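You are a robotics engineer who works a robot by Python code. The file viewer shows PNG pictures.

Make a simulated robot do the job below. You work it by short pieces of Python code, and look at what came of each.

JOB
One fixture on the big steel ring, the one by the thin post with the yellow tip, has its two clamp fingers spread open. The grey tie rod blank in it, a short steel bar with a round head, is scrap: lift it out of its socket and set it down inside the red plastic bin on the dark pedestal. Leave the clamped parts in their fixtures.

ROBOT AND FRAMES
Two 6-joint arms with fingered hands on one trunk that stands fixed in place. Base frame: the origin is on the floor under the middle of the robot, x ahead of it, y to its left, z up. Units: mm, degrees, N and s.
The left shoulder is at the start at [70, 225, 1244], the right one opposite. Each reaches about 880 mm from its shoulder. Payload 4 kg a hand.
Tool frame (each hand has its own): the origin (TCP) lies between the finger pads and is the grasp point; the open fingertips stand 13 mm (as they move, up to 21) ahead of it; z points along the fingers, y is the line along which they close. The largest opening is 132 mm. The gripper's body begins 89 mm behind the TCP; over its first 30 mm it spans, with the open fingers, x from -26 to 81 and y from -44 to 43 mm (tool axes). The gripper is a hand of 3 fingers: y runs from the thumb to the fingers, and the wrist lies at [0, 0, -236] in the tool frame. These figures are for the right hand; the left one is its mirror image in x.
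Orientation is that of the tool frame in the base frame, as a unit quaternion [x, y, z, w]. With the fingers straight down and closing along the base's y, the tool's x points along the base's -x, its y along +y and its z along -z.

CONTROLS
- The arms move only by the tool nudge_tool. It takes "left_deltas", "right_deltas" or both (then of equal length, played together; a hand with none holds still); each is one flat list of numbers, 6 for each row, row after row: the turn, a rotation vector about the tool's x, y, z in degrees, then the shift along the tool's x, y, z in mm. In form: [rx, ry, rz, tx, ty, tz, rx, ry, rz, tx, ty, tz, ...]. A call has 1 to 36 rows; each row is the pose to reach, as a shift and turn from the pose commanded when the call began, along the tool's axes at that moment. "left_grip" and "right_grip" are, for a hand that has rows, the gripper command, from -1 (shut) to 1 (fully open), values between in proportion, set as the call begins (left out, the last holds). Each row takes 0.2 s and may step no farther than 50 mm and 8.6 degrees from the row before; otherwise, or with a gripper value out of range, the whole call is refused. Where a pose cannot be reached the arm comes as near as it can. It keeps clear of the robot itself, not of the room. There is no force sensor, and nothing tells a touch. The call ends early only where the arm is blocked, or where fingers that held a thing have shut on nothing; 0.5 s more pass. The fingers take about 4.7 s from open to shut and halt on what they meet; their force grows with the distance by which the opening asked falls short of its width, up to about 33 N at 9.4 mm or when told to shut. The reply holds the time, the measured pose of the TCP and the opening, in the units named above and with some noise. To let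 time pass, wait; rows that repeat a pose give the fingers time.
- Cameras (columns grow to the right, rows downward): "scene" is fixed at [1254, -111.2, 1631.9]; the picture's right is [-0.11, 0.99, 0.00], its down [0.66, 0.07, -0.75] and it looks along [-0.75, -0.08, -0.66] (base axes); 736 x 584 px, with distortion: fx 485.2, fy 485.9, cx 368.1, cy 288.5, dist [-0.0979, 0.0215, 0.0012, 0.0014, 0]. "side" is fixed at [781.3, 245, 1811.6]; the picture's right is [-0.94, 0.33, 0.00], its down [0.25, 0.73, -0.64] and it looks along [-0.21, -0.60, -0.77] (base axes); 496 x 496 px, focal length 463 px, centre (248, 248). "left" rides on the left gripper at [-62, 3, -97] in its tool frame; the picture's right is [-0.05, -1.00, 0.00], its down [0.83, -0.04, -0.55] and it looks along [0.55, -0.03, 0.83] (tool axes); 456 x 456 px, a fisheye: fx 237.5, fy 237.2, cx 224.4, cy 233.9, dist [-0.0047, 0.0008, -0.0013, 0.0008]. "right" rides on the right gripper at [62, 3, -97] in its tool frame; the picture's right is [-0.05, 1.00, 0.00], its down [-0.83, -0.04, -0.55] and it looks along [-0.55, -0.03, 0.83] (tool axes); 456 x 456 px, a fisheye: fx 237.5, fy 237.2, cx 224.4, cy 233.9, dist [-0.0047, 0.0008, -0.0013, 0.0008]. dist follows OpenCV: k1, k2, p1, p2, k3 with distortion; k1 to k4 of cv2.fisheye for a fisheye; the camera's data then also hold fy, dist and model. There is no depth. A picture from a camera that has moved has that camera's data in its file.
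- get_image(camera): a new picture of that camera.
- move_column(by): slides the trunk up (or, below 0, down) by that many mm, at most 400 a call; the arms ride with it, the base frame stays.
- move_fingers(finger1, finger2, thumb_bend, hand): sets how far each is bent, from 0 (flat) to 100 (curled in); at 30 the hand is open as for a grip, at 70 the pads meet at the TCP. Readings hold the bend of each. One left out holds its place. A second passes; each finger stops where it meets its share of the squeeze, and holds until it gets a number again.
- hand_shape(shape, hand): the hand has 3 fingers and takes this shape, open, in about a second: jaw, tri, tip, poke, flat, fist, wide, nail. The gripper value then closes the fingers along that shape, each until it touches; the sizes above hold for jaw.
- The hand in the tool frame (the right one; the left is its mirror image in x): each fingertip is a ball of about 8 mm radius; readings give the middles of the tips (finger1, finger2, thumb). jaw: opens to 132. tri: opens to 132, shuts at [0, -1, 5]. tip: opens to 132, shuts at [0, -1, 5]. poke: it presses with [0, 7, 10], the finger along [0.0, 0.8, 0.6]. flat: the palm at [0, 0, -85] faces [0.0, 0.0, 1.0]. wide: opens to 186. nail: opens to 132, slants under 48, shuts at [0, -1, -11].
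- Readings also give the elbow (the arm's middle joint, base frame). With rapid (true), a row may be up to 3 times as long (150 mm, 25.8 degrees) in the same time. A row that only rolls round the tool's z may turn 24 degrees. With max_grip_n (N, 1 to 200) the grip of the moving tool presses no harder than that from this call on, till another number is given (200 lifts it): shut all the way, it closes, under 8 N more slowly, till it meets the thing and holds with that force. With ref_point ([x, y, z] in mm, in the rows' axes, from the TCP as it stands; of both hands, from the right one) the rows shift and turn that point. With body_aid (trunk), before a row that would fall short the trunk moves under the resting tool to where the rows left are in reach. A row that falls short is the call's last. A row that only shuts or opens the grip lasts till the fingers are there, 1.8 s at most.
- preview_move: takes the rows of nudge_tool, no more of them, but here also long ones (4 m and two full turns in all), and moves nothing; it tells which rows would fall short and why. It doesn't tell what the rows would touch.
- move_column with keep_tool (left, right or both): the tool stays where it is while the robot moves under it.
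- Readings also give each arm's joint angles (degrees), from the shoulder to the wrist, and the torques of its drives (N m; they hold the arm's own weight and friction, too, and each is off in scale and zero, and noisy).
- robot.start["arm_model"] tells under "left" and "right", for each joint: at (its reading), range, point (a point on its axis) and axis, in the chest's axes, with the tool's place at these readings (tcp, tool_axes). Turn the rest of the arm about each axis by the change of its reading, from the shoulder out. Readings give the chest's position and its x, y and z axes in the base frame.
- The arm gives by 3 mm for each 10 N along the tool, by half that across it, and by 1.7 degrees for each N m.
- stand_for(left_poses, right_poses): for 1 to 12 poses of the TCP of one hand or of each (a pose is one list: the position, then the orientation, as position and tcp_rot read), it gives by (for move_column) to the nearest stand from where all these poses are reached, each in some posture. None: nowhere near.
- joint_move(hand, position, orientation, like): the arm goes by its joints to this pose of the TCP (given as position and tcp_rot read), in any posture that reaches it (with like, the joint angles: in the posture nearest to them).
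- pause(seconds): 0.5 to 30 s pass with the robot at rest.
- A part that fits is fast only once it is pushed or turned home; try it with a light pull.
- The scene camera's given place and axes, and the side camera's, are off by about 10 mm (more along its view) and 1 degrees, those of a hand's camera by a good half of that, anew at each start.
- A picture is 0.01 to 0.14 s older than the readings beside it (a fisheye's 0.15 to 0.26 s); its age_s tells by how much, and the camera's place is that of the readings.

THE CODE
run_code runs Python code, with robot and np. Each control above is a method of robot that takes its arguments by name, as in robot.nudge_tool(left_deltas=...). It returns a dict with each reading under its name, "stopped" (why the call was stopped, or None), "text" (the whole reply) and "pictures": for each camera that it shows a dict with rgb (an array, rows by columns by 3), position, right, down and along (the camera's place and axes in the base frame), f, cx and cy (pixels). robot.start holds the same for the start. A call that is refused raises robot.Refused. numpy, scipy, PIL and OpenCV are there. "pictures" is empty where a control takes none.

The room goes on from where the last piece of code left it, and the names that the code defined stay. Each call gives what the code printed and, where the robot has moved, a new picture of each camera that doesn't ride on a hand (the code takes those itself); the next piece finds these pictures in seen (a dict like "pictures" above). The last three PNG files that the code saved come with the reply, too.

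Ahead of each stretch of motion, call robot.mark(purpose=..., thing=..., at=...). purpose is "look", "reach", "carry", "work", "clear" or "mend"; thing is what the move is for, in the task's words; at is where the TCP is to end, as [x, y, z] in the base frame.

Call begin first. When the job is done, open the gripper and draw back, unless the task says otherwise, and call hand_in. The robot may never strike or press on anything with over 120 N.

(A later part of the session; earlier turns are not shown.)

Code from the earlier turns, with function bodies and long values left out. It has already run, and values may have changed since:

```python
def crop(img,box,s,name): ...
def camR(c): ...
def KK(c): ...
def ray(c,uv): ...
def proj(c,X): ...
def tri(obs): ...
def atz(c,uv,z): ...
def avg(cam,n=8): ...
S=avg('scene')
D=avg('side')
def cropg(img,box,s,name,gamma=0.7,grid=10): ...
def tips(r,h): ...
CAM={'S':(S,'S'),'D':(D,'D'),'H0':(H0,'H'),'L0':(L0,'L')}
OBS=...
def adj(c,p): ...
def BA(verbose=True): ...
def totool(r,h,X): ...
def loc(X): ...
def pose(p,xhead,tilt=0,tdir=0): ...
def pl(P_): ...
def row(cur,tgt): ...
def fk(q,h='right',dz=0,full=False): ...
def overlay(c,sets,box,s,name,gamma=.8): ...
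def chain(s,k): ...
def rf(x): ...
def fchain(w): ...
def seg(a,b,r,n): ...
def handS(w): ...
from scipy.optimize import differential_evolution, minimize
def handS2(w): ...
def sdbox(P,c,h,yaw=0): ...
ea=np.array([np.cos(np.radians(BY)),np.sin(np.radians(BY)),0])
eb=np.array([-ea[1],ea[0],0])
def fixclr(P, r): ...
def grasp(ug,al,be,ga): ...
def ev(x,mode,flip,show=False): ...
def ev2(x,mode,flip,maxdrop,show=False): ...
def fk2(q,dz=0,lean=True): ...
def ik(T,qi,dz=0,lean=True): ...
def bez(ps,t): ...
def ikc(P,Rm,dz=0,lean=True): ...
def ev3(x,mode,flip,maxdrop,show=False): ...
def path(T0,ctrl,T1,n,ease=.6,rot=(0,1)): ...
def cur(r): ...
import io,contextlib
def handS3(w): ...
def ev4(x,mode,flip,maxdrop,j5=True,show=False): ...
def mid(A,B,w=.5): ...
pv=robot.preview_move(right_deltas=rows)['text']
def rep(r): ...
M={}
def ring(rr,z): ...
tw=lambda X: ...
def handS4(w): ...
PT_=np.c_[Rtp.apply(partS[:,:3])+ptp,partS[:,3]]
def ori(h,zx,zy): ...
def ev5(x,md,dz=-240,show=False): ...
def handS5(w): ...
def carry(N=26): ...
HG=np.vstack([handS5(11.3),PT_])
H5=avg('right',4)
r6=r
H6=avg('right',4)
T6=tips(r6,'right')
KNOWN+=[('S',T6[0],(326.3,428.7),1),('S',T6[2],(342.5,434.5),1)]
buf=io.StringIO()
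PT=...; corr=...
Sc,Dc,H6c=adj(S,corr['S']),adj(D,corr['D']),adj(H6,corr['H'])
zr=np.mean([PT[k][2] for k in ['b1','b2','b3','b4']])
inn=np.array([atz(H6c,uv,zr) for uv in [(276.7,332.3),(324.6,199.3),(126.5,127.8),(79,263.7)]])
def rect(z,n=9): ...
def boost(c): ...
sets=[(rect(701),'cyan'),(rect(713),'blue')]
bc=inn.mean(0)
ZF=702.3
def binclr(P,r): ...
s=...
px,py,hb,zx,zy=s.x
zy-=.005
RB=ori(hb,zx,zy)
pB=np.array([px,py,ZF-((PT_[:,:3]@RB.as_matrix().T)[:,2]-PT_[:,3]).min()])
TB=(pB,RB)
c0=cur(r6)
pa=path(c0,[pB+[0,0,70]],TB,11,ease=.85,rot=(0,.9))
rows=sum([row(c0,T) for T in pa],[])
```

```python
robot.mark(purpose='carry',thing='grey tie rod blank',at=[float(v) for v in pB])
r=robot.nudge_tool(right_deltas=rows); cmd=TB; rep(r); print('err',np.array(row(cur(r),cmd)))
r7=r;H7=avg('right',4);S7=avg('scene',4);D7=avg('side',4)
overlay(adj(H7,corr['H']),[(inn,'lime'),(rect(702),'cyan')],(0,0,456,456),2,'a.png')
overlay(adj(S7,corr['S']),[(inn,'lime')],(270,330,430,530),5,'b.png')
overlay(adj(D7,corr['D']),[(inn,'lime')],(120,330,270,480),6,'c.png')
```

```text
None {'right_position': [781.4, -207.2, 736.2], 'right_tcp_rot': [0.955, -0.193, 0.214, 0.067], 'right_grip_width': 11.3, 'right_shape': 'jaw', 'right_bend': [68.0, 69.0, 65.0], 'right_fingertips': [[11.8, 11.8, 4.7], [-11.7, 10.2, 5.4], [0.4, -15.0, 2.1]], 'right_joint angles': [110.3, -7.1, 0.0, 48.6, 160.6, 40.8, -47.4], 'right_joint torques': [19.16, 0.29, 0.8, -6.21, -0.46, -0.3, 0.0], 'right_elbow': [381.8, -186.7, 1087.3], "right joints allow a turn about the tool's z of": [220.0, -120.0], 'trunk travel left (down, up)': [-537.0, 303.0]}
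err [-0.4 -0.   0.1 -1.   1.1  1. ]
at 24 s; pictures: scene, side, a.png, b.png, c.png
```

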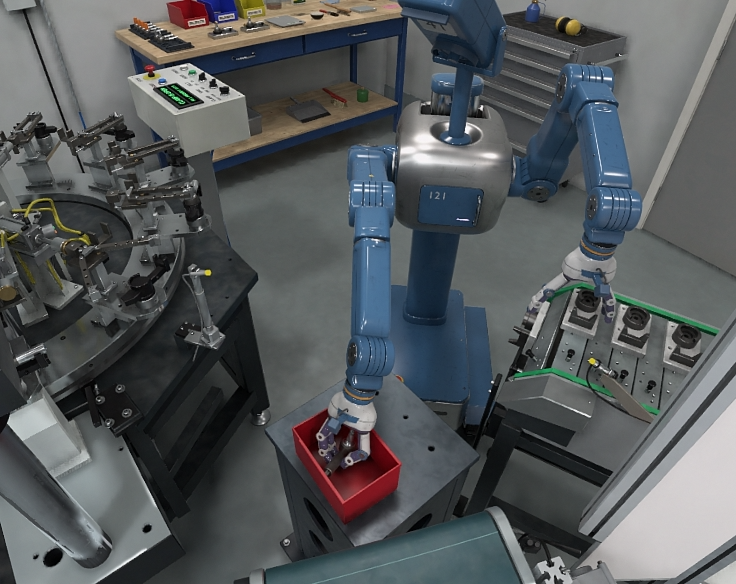

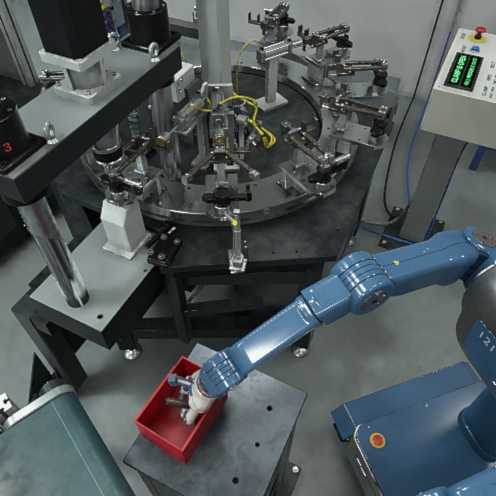

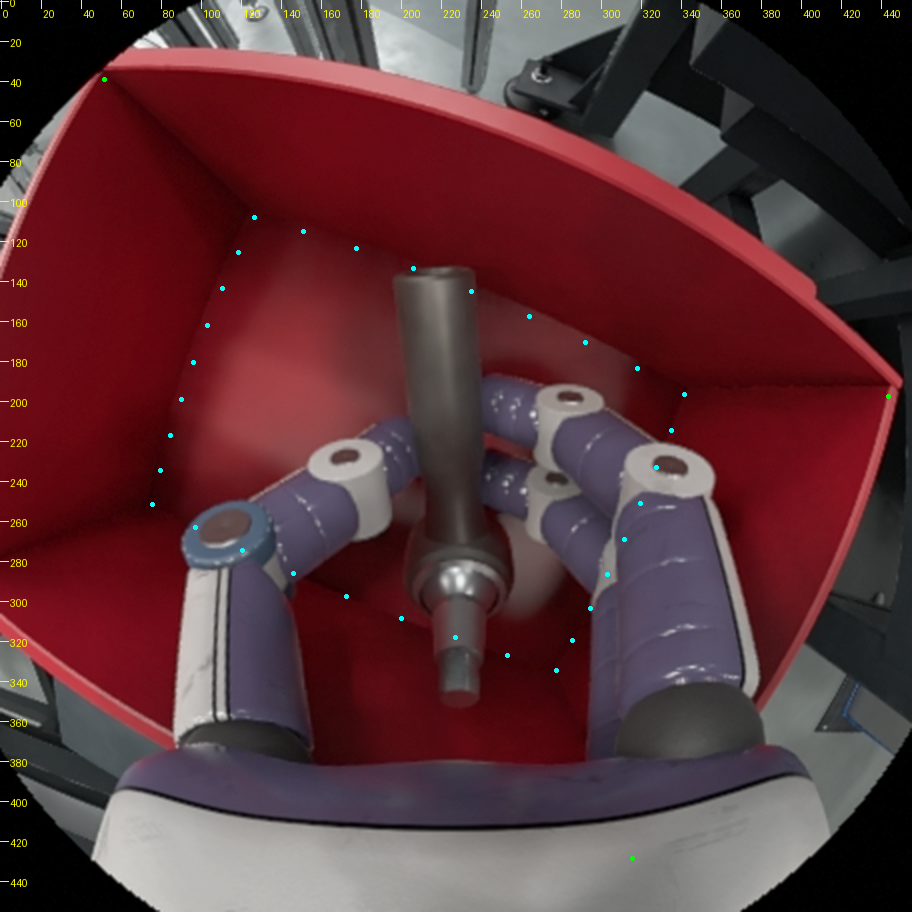

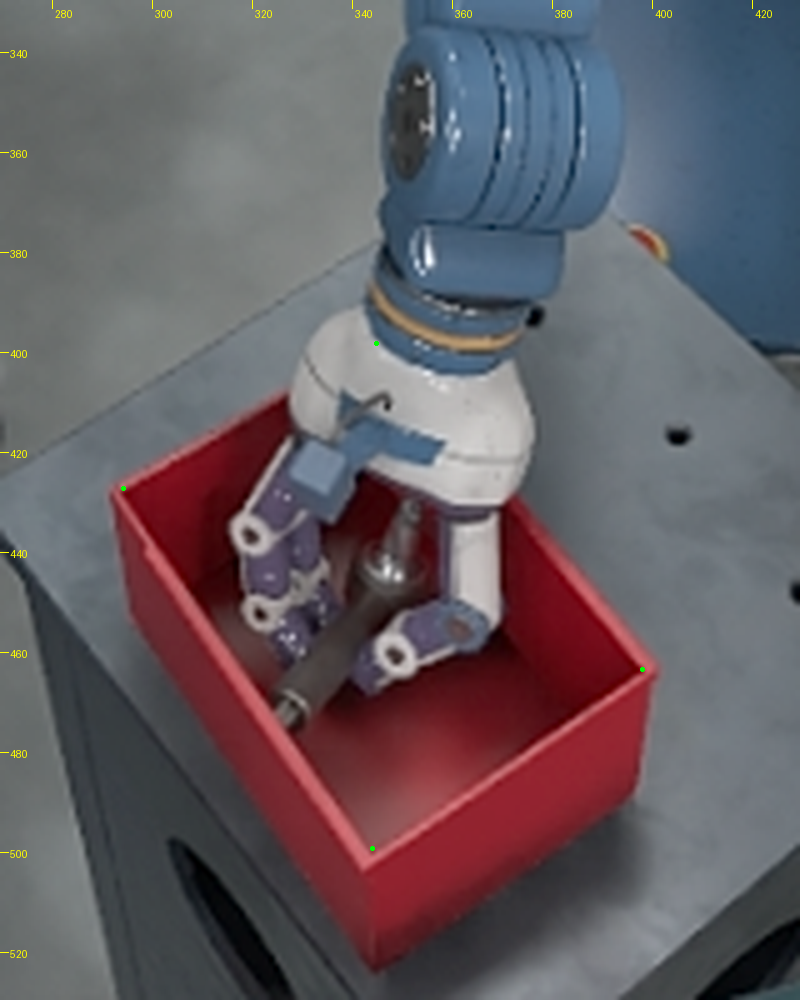

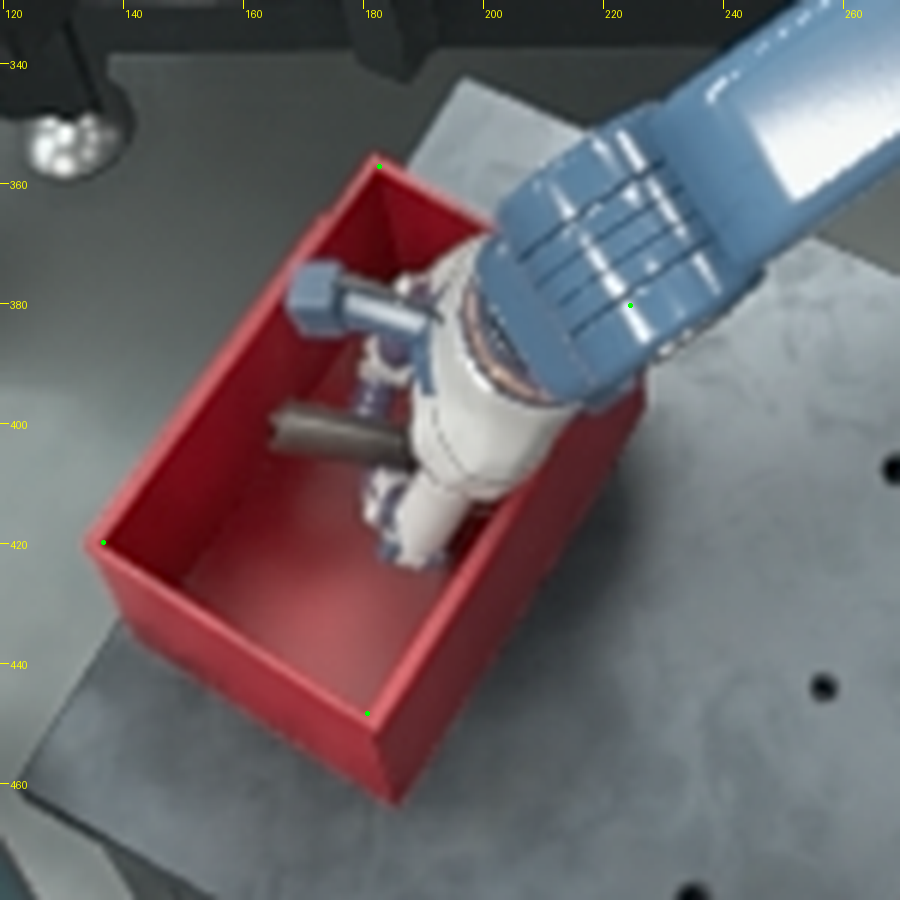

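```python
c0=cur(r7); T1_=(c0[0]+np.array([0,0,-3.5])-2*eb,c0[1])
r=robot.nudge_tool(right_deltas=row(c0,T1_)); rep(r)
robot.mark(purpose='clear',thing='grey tie rod blank',at=[780.,-208.,900.])
r=robot.nudge_tool(right_deltas=[0]*6,right_grip=27/66-1); rep(r)
r8=r;H8=avg('right',4);S8=avg('scene',4);D8=avg('side',4)
overlay(adj(H8,corr['H']),[(inn,'lime')],(0,0,456,456),2,'a.png')
overlay(adj(S8,corr['S']),[(inn,'lime')],(270,330,430,530),5,'b.png')
overlay(adj(D8,corr['D']),[(inn,'lime')],(120,330,270,480),6,'c.png')
```

```text
None {'right_position': [783.5, -209.2, 732.2], 'right_tcp_rot': [0.955, -0.193, 0.213, 0.066], 'right_grip_width': 11.4, 'right_shape': 'jaw', 'right_bend': [68.0, 69.0, 65.0], 'right_fingertips': [[11.8, 11.8, 4.7], [-11.7, 10.2, 5.4], [0.4, -15.0, 2.1]], 'right_joint angles': [109.5, -6.7, 0.0, 47.5, 160.6, 41.0, -47.8], 'right_joint torques': [18.88, 1.57, 0.67, -5.44, -0.44, -0.17, -0.07], 'right_elbow': [382.8, -186.1, 1083.6], "right joints allow a turn about the tool's z of": [220.0, -120.0], 'trunk travel left (down, up)': [-537.0, 303.0]}
None {'right_position': [783.9, -209.5, 732.1], 'right_tcp_rot': [0.955, -0.193, 0.214, 0.067], 'right_grip_width': 27.5, 'right_shape': 'jaw', 'right_bend': [61.0, 62.0, 62.0], 'right_fingertips': [[11.7, 22.0, 5.2], [-11.7, 22.1, 5.2], [-0.2, -23.5, 4.4]], 'right_joint angles': [109.3, -6.6, 0.0, 47.3, 160.6, 41.0, -47.8], 'right_joint torques': [18.26, 0.28, 0.79, -5.03, -0.42, -0.27, -0.03], 'right_elbow': [382.2, -188.8, 1081.4], "right joints allow a turn about the tool's z of": [220.0, -120.0], 'trunk travel left (down, up)': [-537.0, 303.0]}
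at 26 s; pictures: scene, side, a.png, b.png, c.png
```

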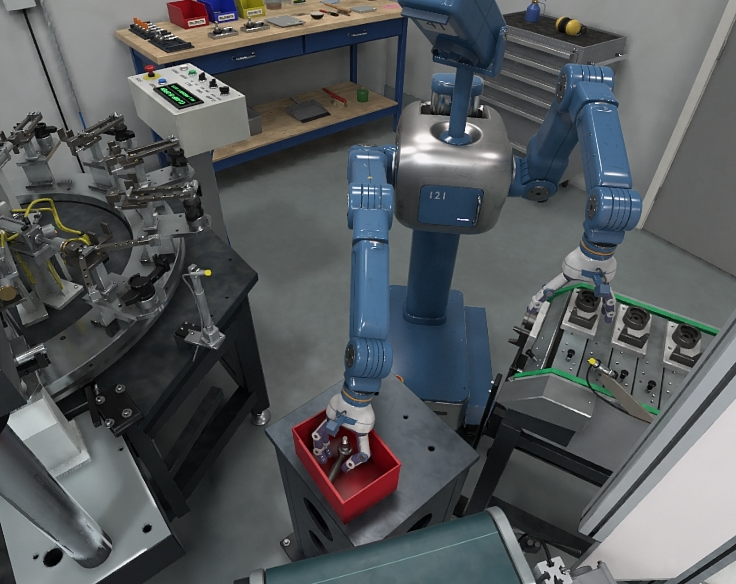

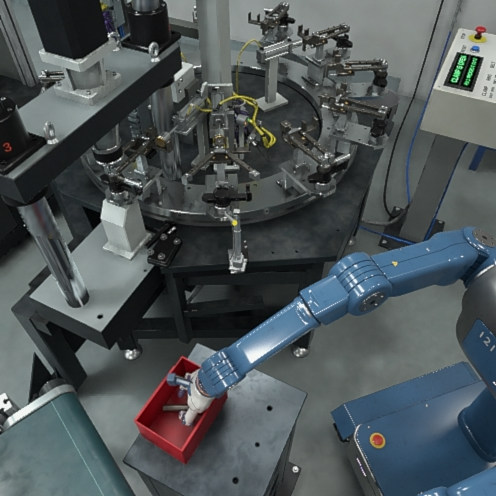

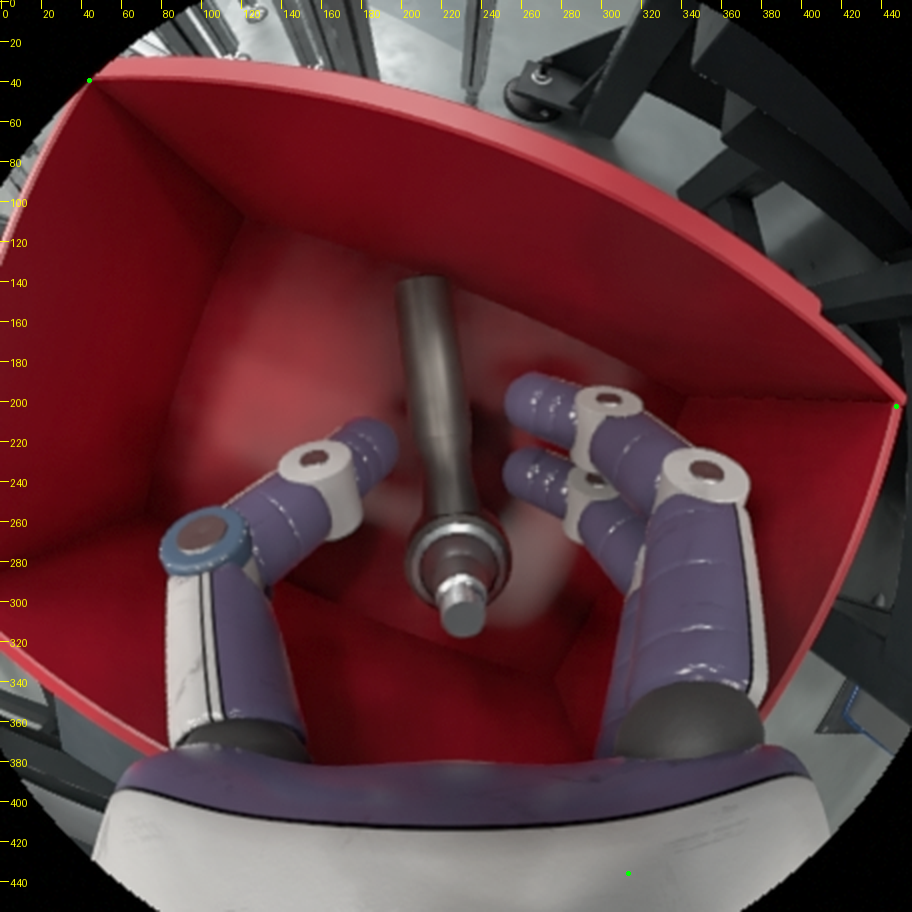

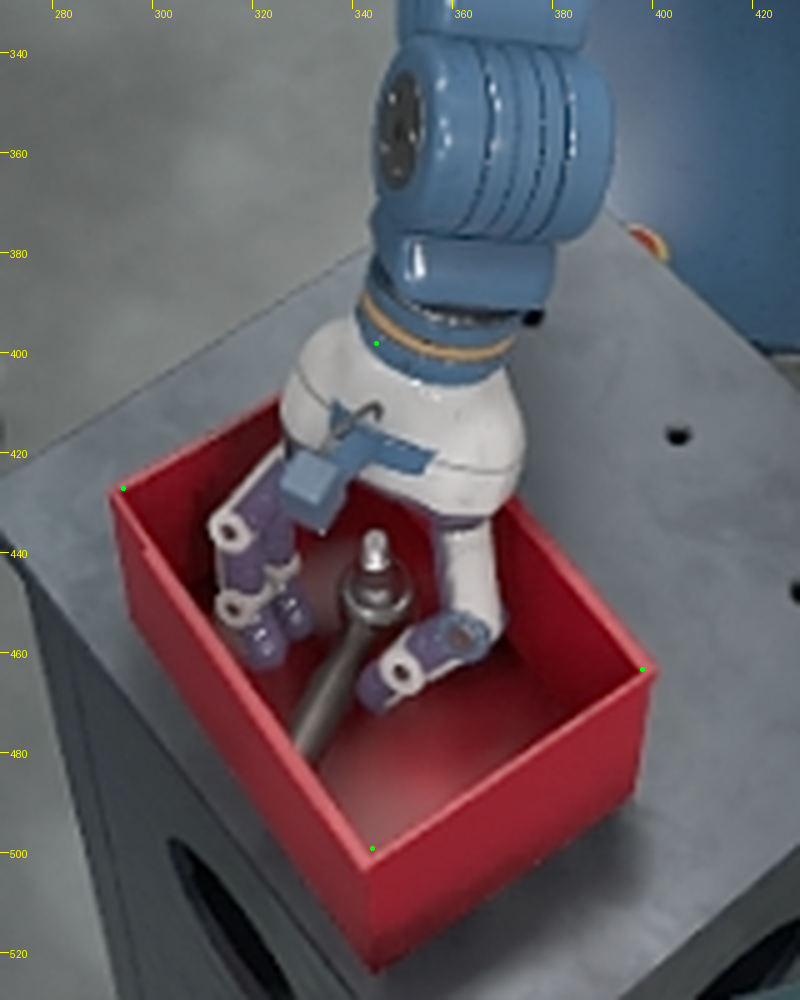

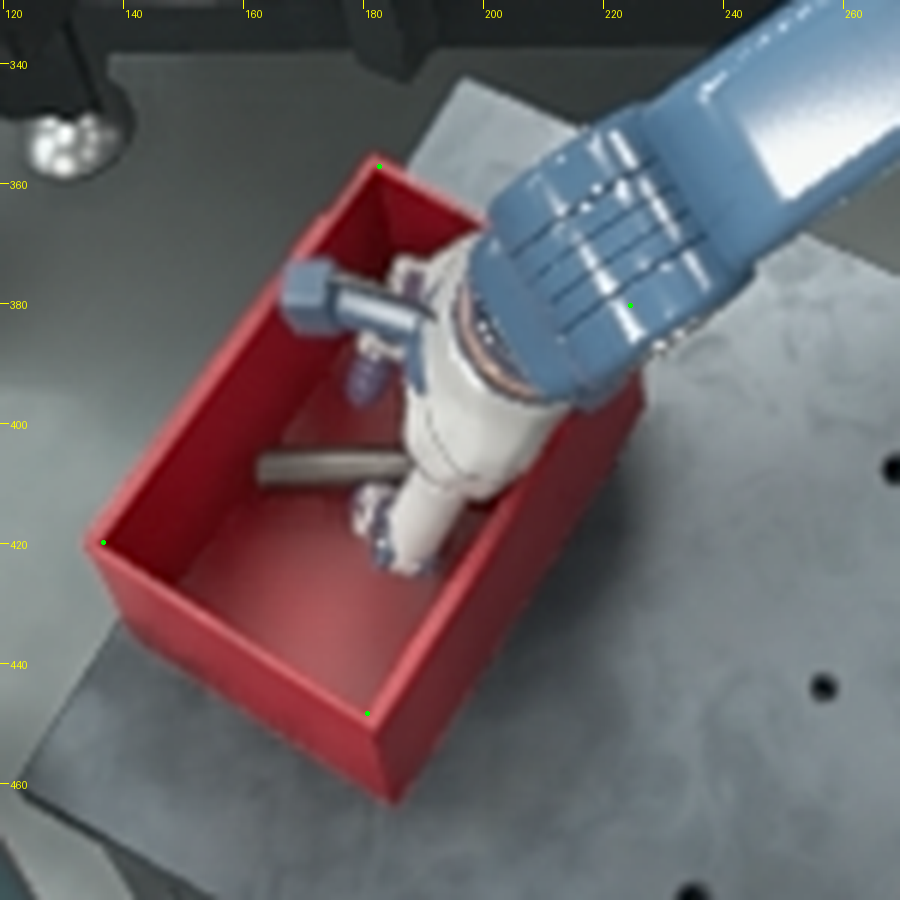

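```python
c0=cur(r8); Tu=(np.array([768,-198,845.]),ori(hb,zx,-.29)); Te=(np.array([700,-215,960.]),ori(hb,.25,-.33))
pa=path(c0,[c0[0]+[-4,4,65]],Tu,7,ease=.4); pb=path(Tu,[Tu[0]+[-12,4,60]],Te,9,ease=.4); HO=handS5(28)
for T in pa+pb:
    W=T[1].apply(HO[:,:3])+T[0]; cl=binclr(W,HO[:,3]).min(); q=ikc(T[0],T[1].as_matrix(),-240)[0]
    print(T[0],round(cl,1),q); assert cl>5 and q[4]<162.5 and q[0]<167
pv=robot.preview_move(right_deltas=sum([row(c0,T) for T in pa+pb],[]))['text']; assert pv.startswith('every'),pv
robot.mark(purpose='clear',thing='grey tie rod blank',at=[float(v) for v in Te[0]])
r=robot.nudge_tool(right_deltas=sum([row(c0,T) for T in pa],[])); rep(r); assert r['stopped'] is None and r['right_position'][2]>835
r=robot.nudge_tool(right_deltas=sum([row(Tu,T) for T in pb],[]),right_grip=1); rep(r)
```

```text
[ 783.1 -208.7  744.4] 9.7 [109.6  -6.9   0.   45.6 160.8  42.9 -48.3]
[ 781.7 -207.5  760.7] 9.8 [111.6  -7.3   0.   46.7 160.6  44.  -48.1]
[ 779.7 -205.9  779.4] 16.6 [113.8  -7.9   0.   47.8 160.2  45.4 -47.7]
[ 777.1 -204.   798.7] 24.5 [116.1  -8.6   0.   48.8 159.9  47.  -47.2]
[ 774.  -201.9  817.1] 33.3 [118.3  -9.2   0.   49.7 159.7  48.5 -47. ]
[ 770.8 -199.8  833.1] 44.8 [120.2  -9.8   0.   50.5 159.7  49.7 -46.9]
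[ 768. -198.  845.] 52.3 [121.7 -10.1   0.   51.2 160.   50.6 -47. ]
[ 765.5 -197.5  855.7] 58.9 [122.7 -10.2   0.   51.1 160.6  52.  -47.7]
[ 761.3 -197.4  869.3] 68.1 [124.1 -10.3   0.   51.  161.3  54.  -48.6]
[ 755.1 -198.1  884.5] 79.4 [125.7 -10.4   0.   51.  162.1  56.4 -49.7]
[ 747.  -199.8  900.3] 92.1 [127.5 -10.4   0.   51.3 162.8  59.1 -50.8]
Traceback (most recent call last):
  File "code46", line 6, in <module>
    print(T[0],round(cl,1),q); assert cl>5 and q[4]<162.5 and q[0]<167
                                      ^^^^^^^^^^^^^^^^^^^^^^^^^^^^^^^^
AssertionError
at 26 s; pictures: none, as the robot has not moved
```

```python
Te=(np.array([705,-195,945.]),ori(hb,.38,-.32)); pb=path(Tu,[Tu[0]+[-12,4,55]],Te,9,ease=.4)
for T in pb:
    q=ikc(T[0],T[1].as_matrix(),-240)[0]; print(T[0],q); assert q[4]<162.5 and q[0]<167
pv=robot.preview_move(right_deltas=sum([row(c0,T) for T in pa+pb],[]))['text']; assert pv.startswith('every'),pv
robot.mark(purpose='clear',thing='grey tie rod blank',at=[float(v) for v in Te[0]])
r=robot.nudge_tool(right_deltas=sum([row(c0,T) for T in pa],[])); assert r['stopped'] is None and r['right_position'][2]>835,r['text']
r=robot.nudge_tool(right_deltas=sum([row(Tu,T) for T in pb],[]),right_grip=1); rep(r)
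```

```text
[ 765.7 -197.4  854.4] [123.  -10.3   0.   51.9 160.3  51.1 -47.3]
[ 761.8 -196.6  866.2] [124.7 -10.5   0.   53.  160.8  51.7 -47.6]
[ 756.2 -195.9  879.4] [126.9 -10.8   0.   54.8 161.2  52.1 -47.8]
[ 748.9 -195.4  893.2] [129.5 -11.2   0.   57.  161.6  52.4 -48. ]
[ 740.1 -195.   906.6] [132.2 -11.7   0.   59.6 162.1  52.5 -48.1]
[ 730.6 -194.8  918.9] [135.  -12.1   0.   62.4 162.7  52.4 -48.3]
Traceback (most recent call last):
  File "code47", line 4, in <module>
    q=ikc(T[0],T[1].as_matrix(),-240)[0]; print(T[0],q); assert q[4]<162.5 and q[0]<167
                                                                ^^^^^^^^^^^^^^^^^^^^^^^
AssertionError
at 26 s; pictures: none, as the robot has not moved
```

```python
Te=(np.array([715,-235,945.]),ori(hb,.36,-.33)); pb=path(Tu,[Tu[0]+[-12,2,55]],Te,9,ease=.4)
for T in pb:
    q=ikc(T[0],T[1].as_matrix(),-240)[0]; print(T[0],q); assert q[4]<162.5 and q[0]<167
pv=robot.preview_move(right_deltas=sum([row(c0,T) for T in pa+pb],[]))['text']; assert pv.startswith('every'),pv
robot.mark(purpose='clear',thing='grey tie rod blank',at=[float(v) for v in Te[0]])
r=robot.nudge_tool(right_deltas=sum([row(c0,T) for T in pa],[])); assert r['stopped'] is None and r['right_position'][2]>835,r['text']
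r=robot.nudge_tool(right_deltas=sum([row(Tu,T) for T in pb],[]),right_grip=1); rep(r)
```

```text
[ 765.7 -198.   854.5] [122.9 -10.2   0.   51.8 160.3  51.2 -47.4]
[ 762.  -198.8  866.6] [124.6 -10.3   0.   52.7 160.7  52.  -47.8]
[ 756.9 -201.1  880.2] [126.6 -10.3   0.   54.1 161.   52.7 -48.3]
[ 750.5 -205.1  894.1] [128.9 -10.2   0.   55.9 161.1  53.3 -48.9]
[ 743.1 -210.4  907.6] [131.4  -9.9   0.   58.1 161.2  53.6 -49.4]
[ 735.2 -216.8  919.8] [133.8  -9.6   0.   60.4 161.1  53.8 -50. ]
[ 727.5 -223.5  930.2] [136.   -9.1   0.   62.6 160.9  53.8 -50.5]
[ 720.5 -229.8  938.7] [138.   -8.6   0.   64.6 160.8  53.8 -51. ]
[ 715. -235.  945.] [139.5  -8.2   0.   66.2 160.6  53.6 -51.3]
None {'right_position': [713.9, -234.7, 946.0], 'right_tcp_rot': [0.948, -0.194, 0.219, 0.127], 'right_grip_width': 131.1, 'right_shape': 'jaw', 'right_bend': [30.0, 30.0, 31.0], 'right_fingertips': [[11.4, 74.1, 5.9], [-11.9, 73.7, 4.9], [-1.1, -75.3, 3.8]], 'right_joint angles': [141.0, -8.3, 0.0, 68.7, 160.8, 52.2, -51.2], 'right_joint torques': [14.26, 1.32, 0.67, -5.36, -0.43, -0.17, -0.11], 'right_elbow': [295.9, -177.0, 1232.1], "right joints allow a turn about the tool's z of": [220.0, -120.0], 'trunk travel left (down, up)': [-537.0, 303.0]}
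at 30 s; pictures: scene, side
```

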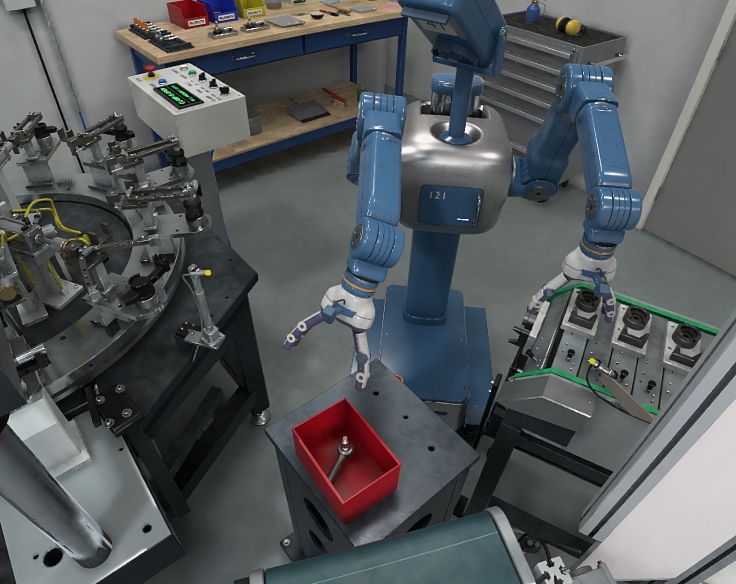

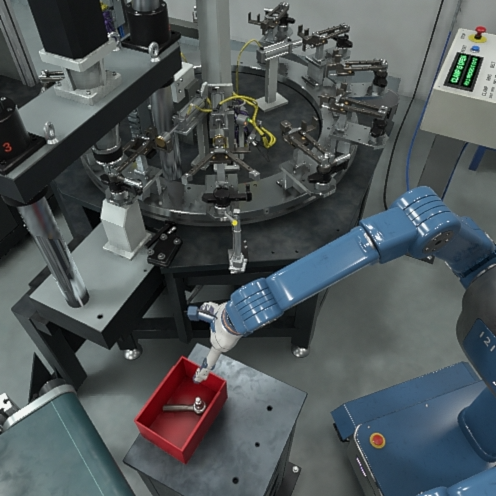

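```python
S9=avg('scene');D9=avg('side')
def dif(a,b):
    A=a['rgb'].astype(float);B=b['rgb'].astype(float);B*=np.median(A[B>30]/B[B>30]); return np.clip(np.abs(A-B)*4,0,255).astype(np.uint8)
cropg(dif(S,S9),(0,0,736,584),2,'a.png',1,0);cropg(dif(D,D9),(0,0,496,496),2,'b.png',1,0)
```

```text
at 30 s; pictures: a.png, b.png
```

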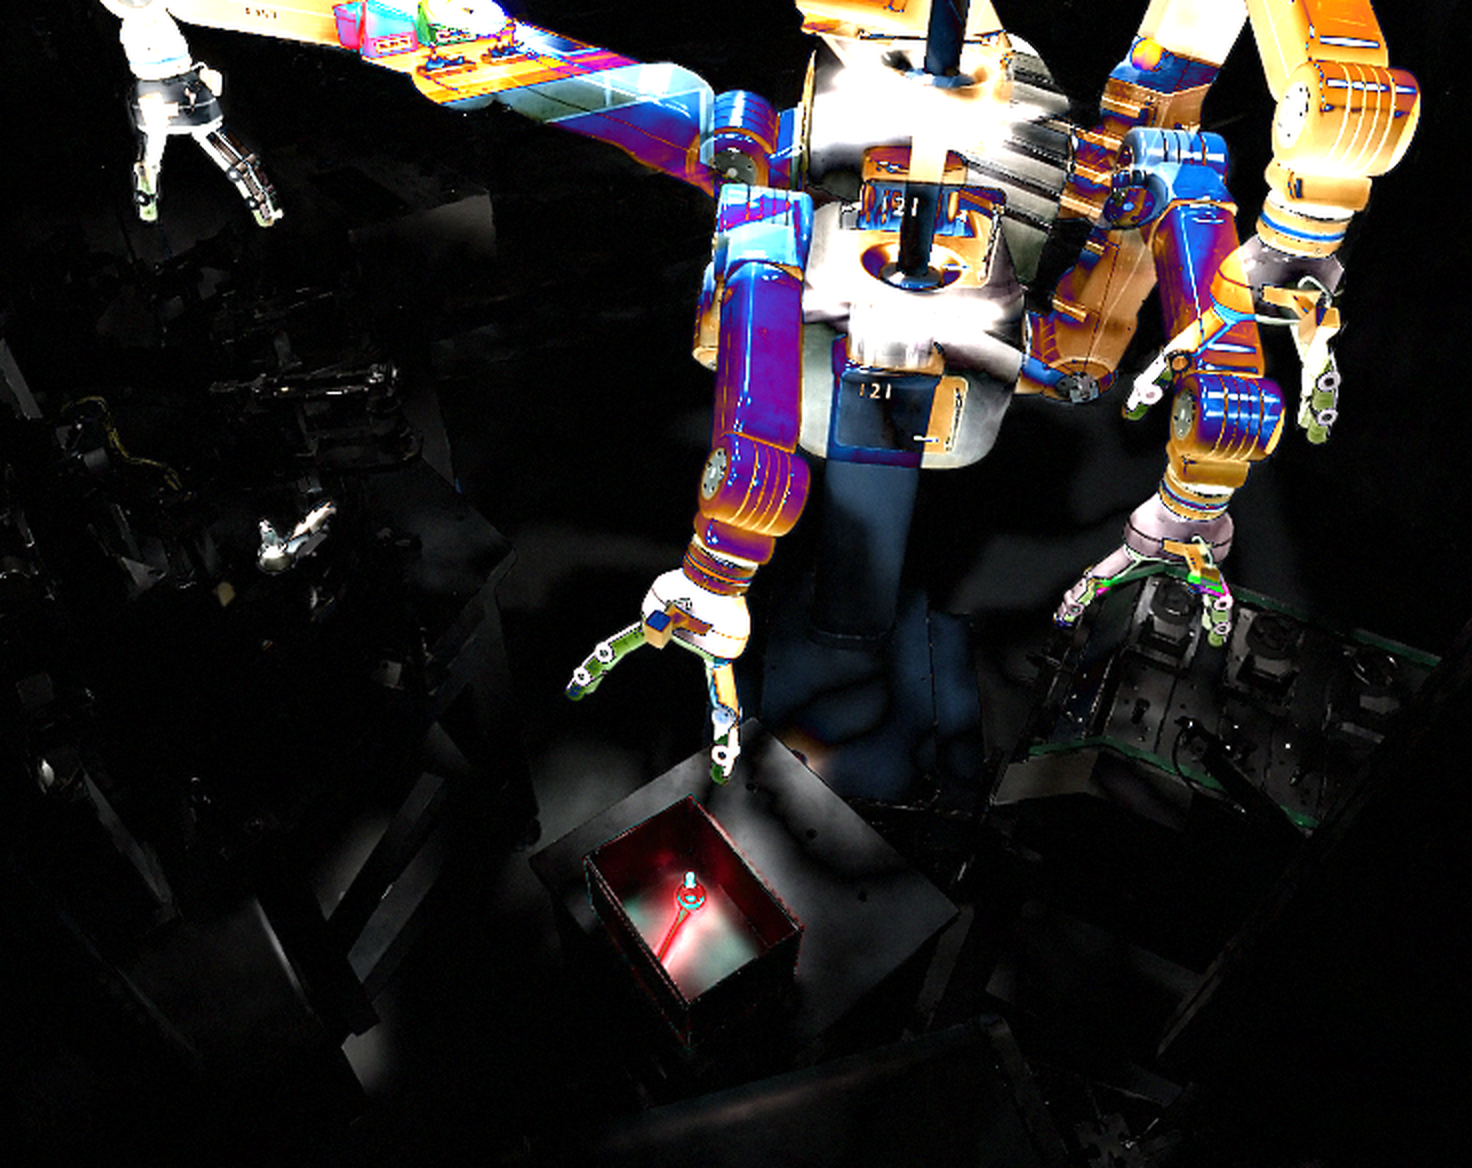

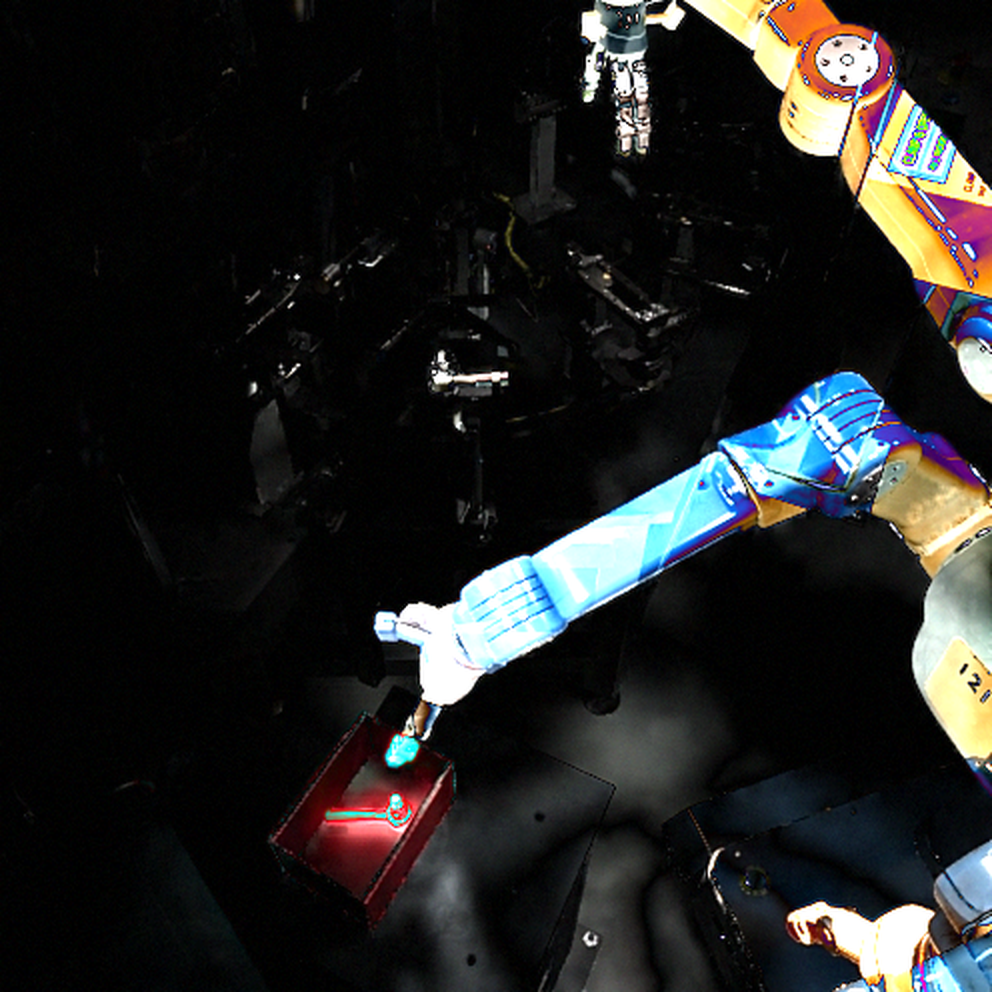

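Request:
hand_in()

```text
Handed in.
```

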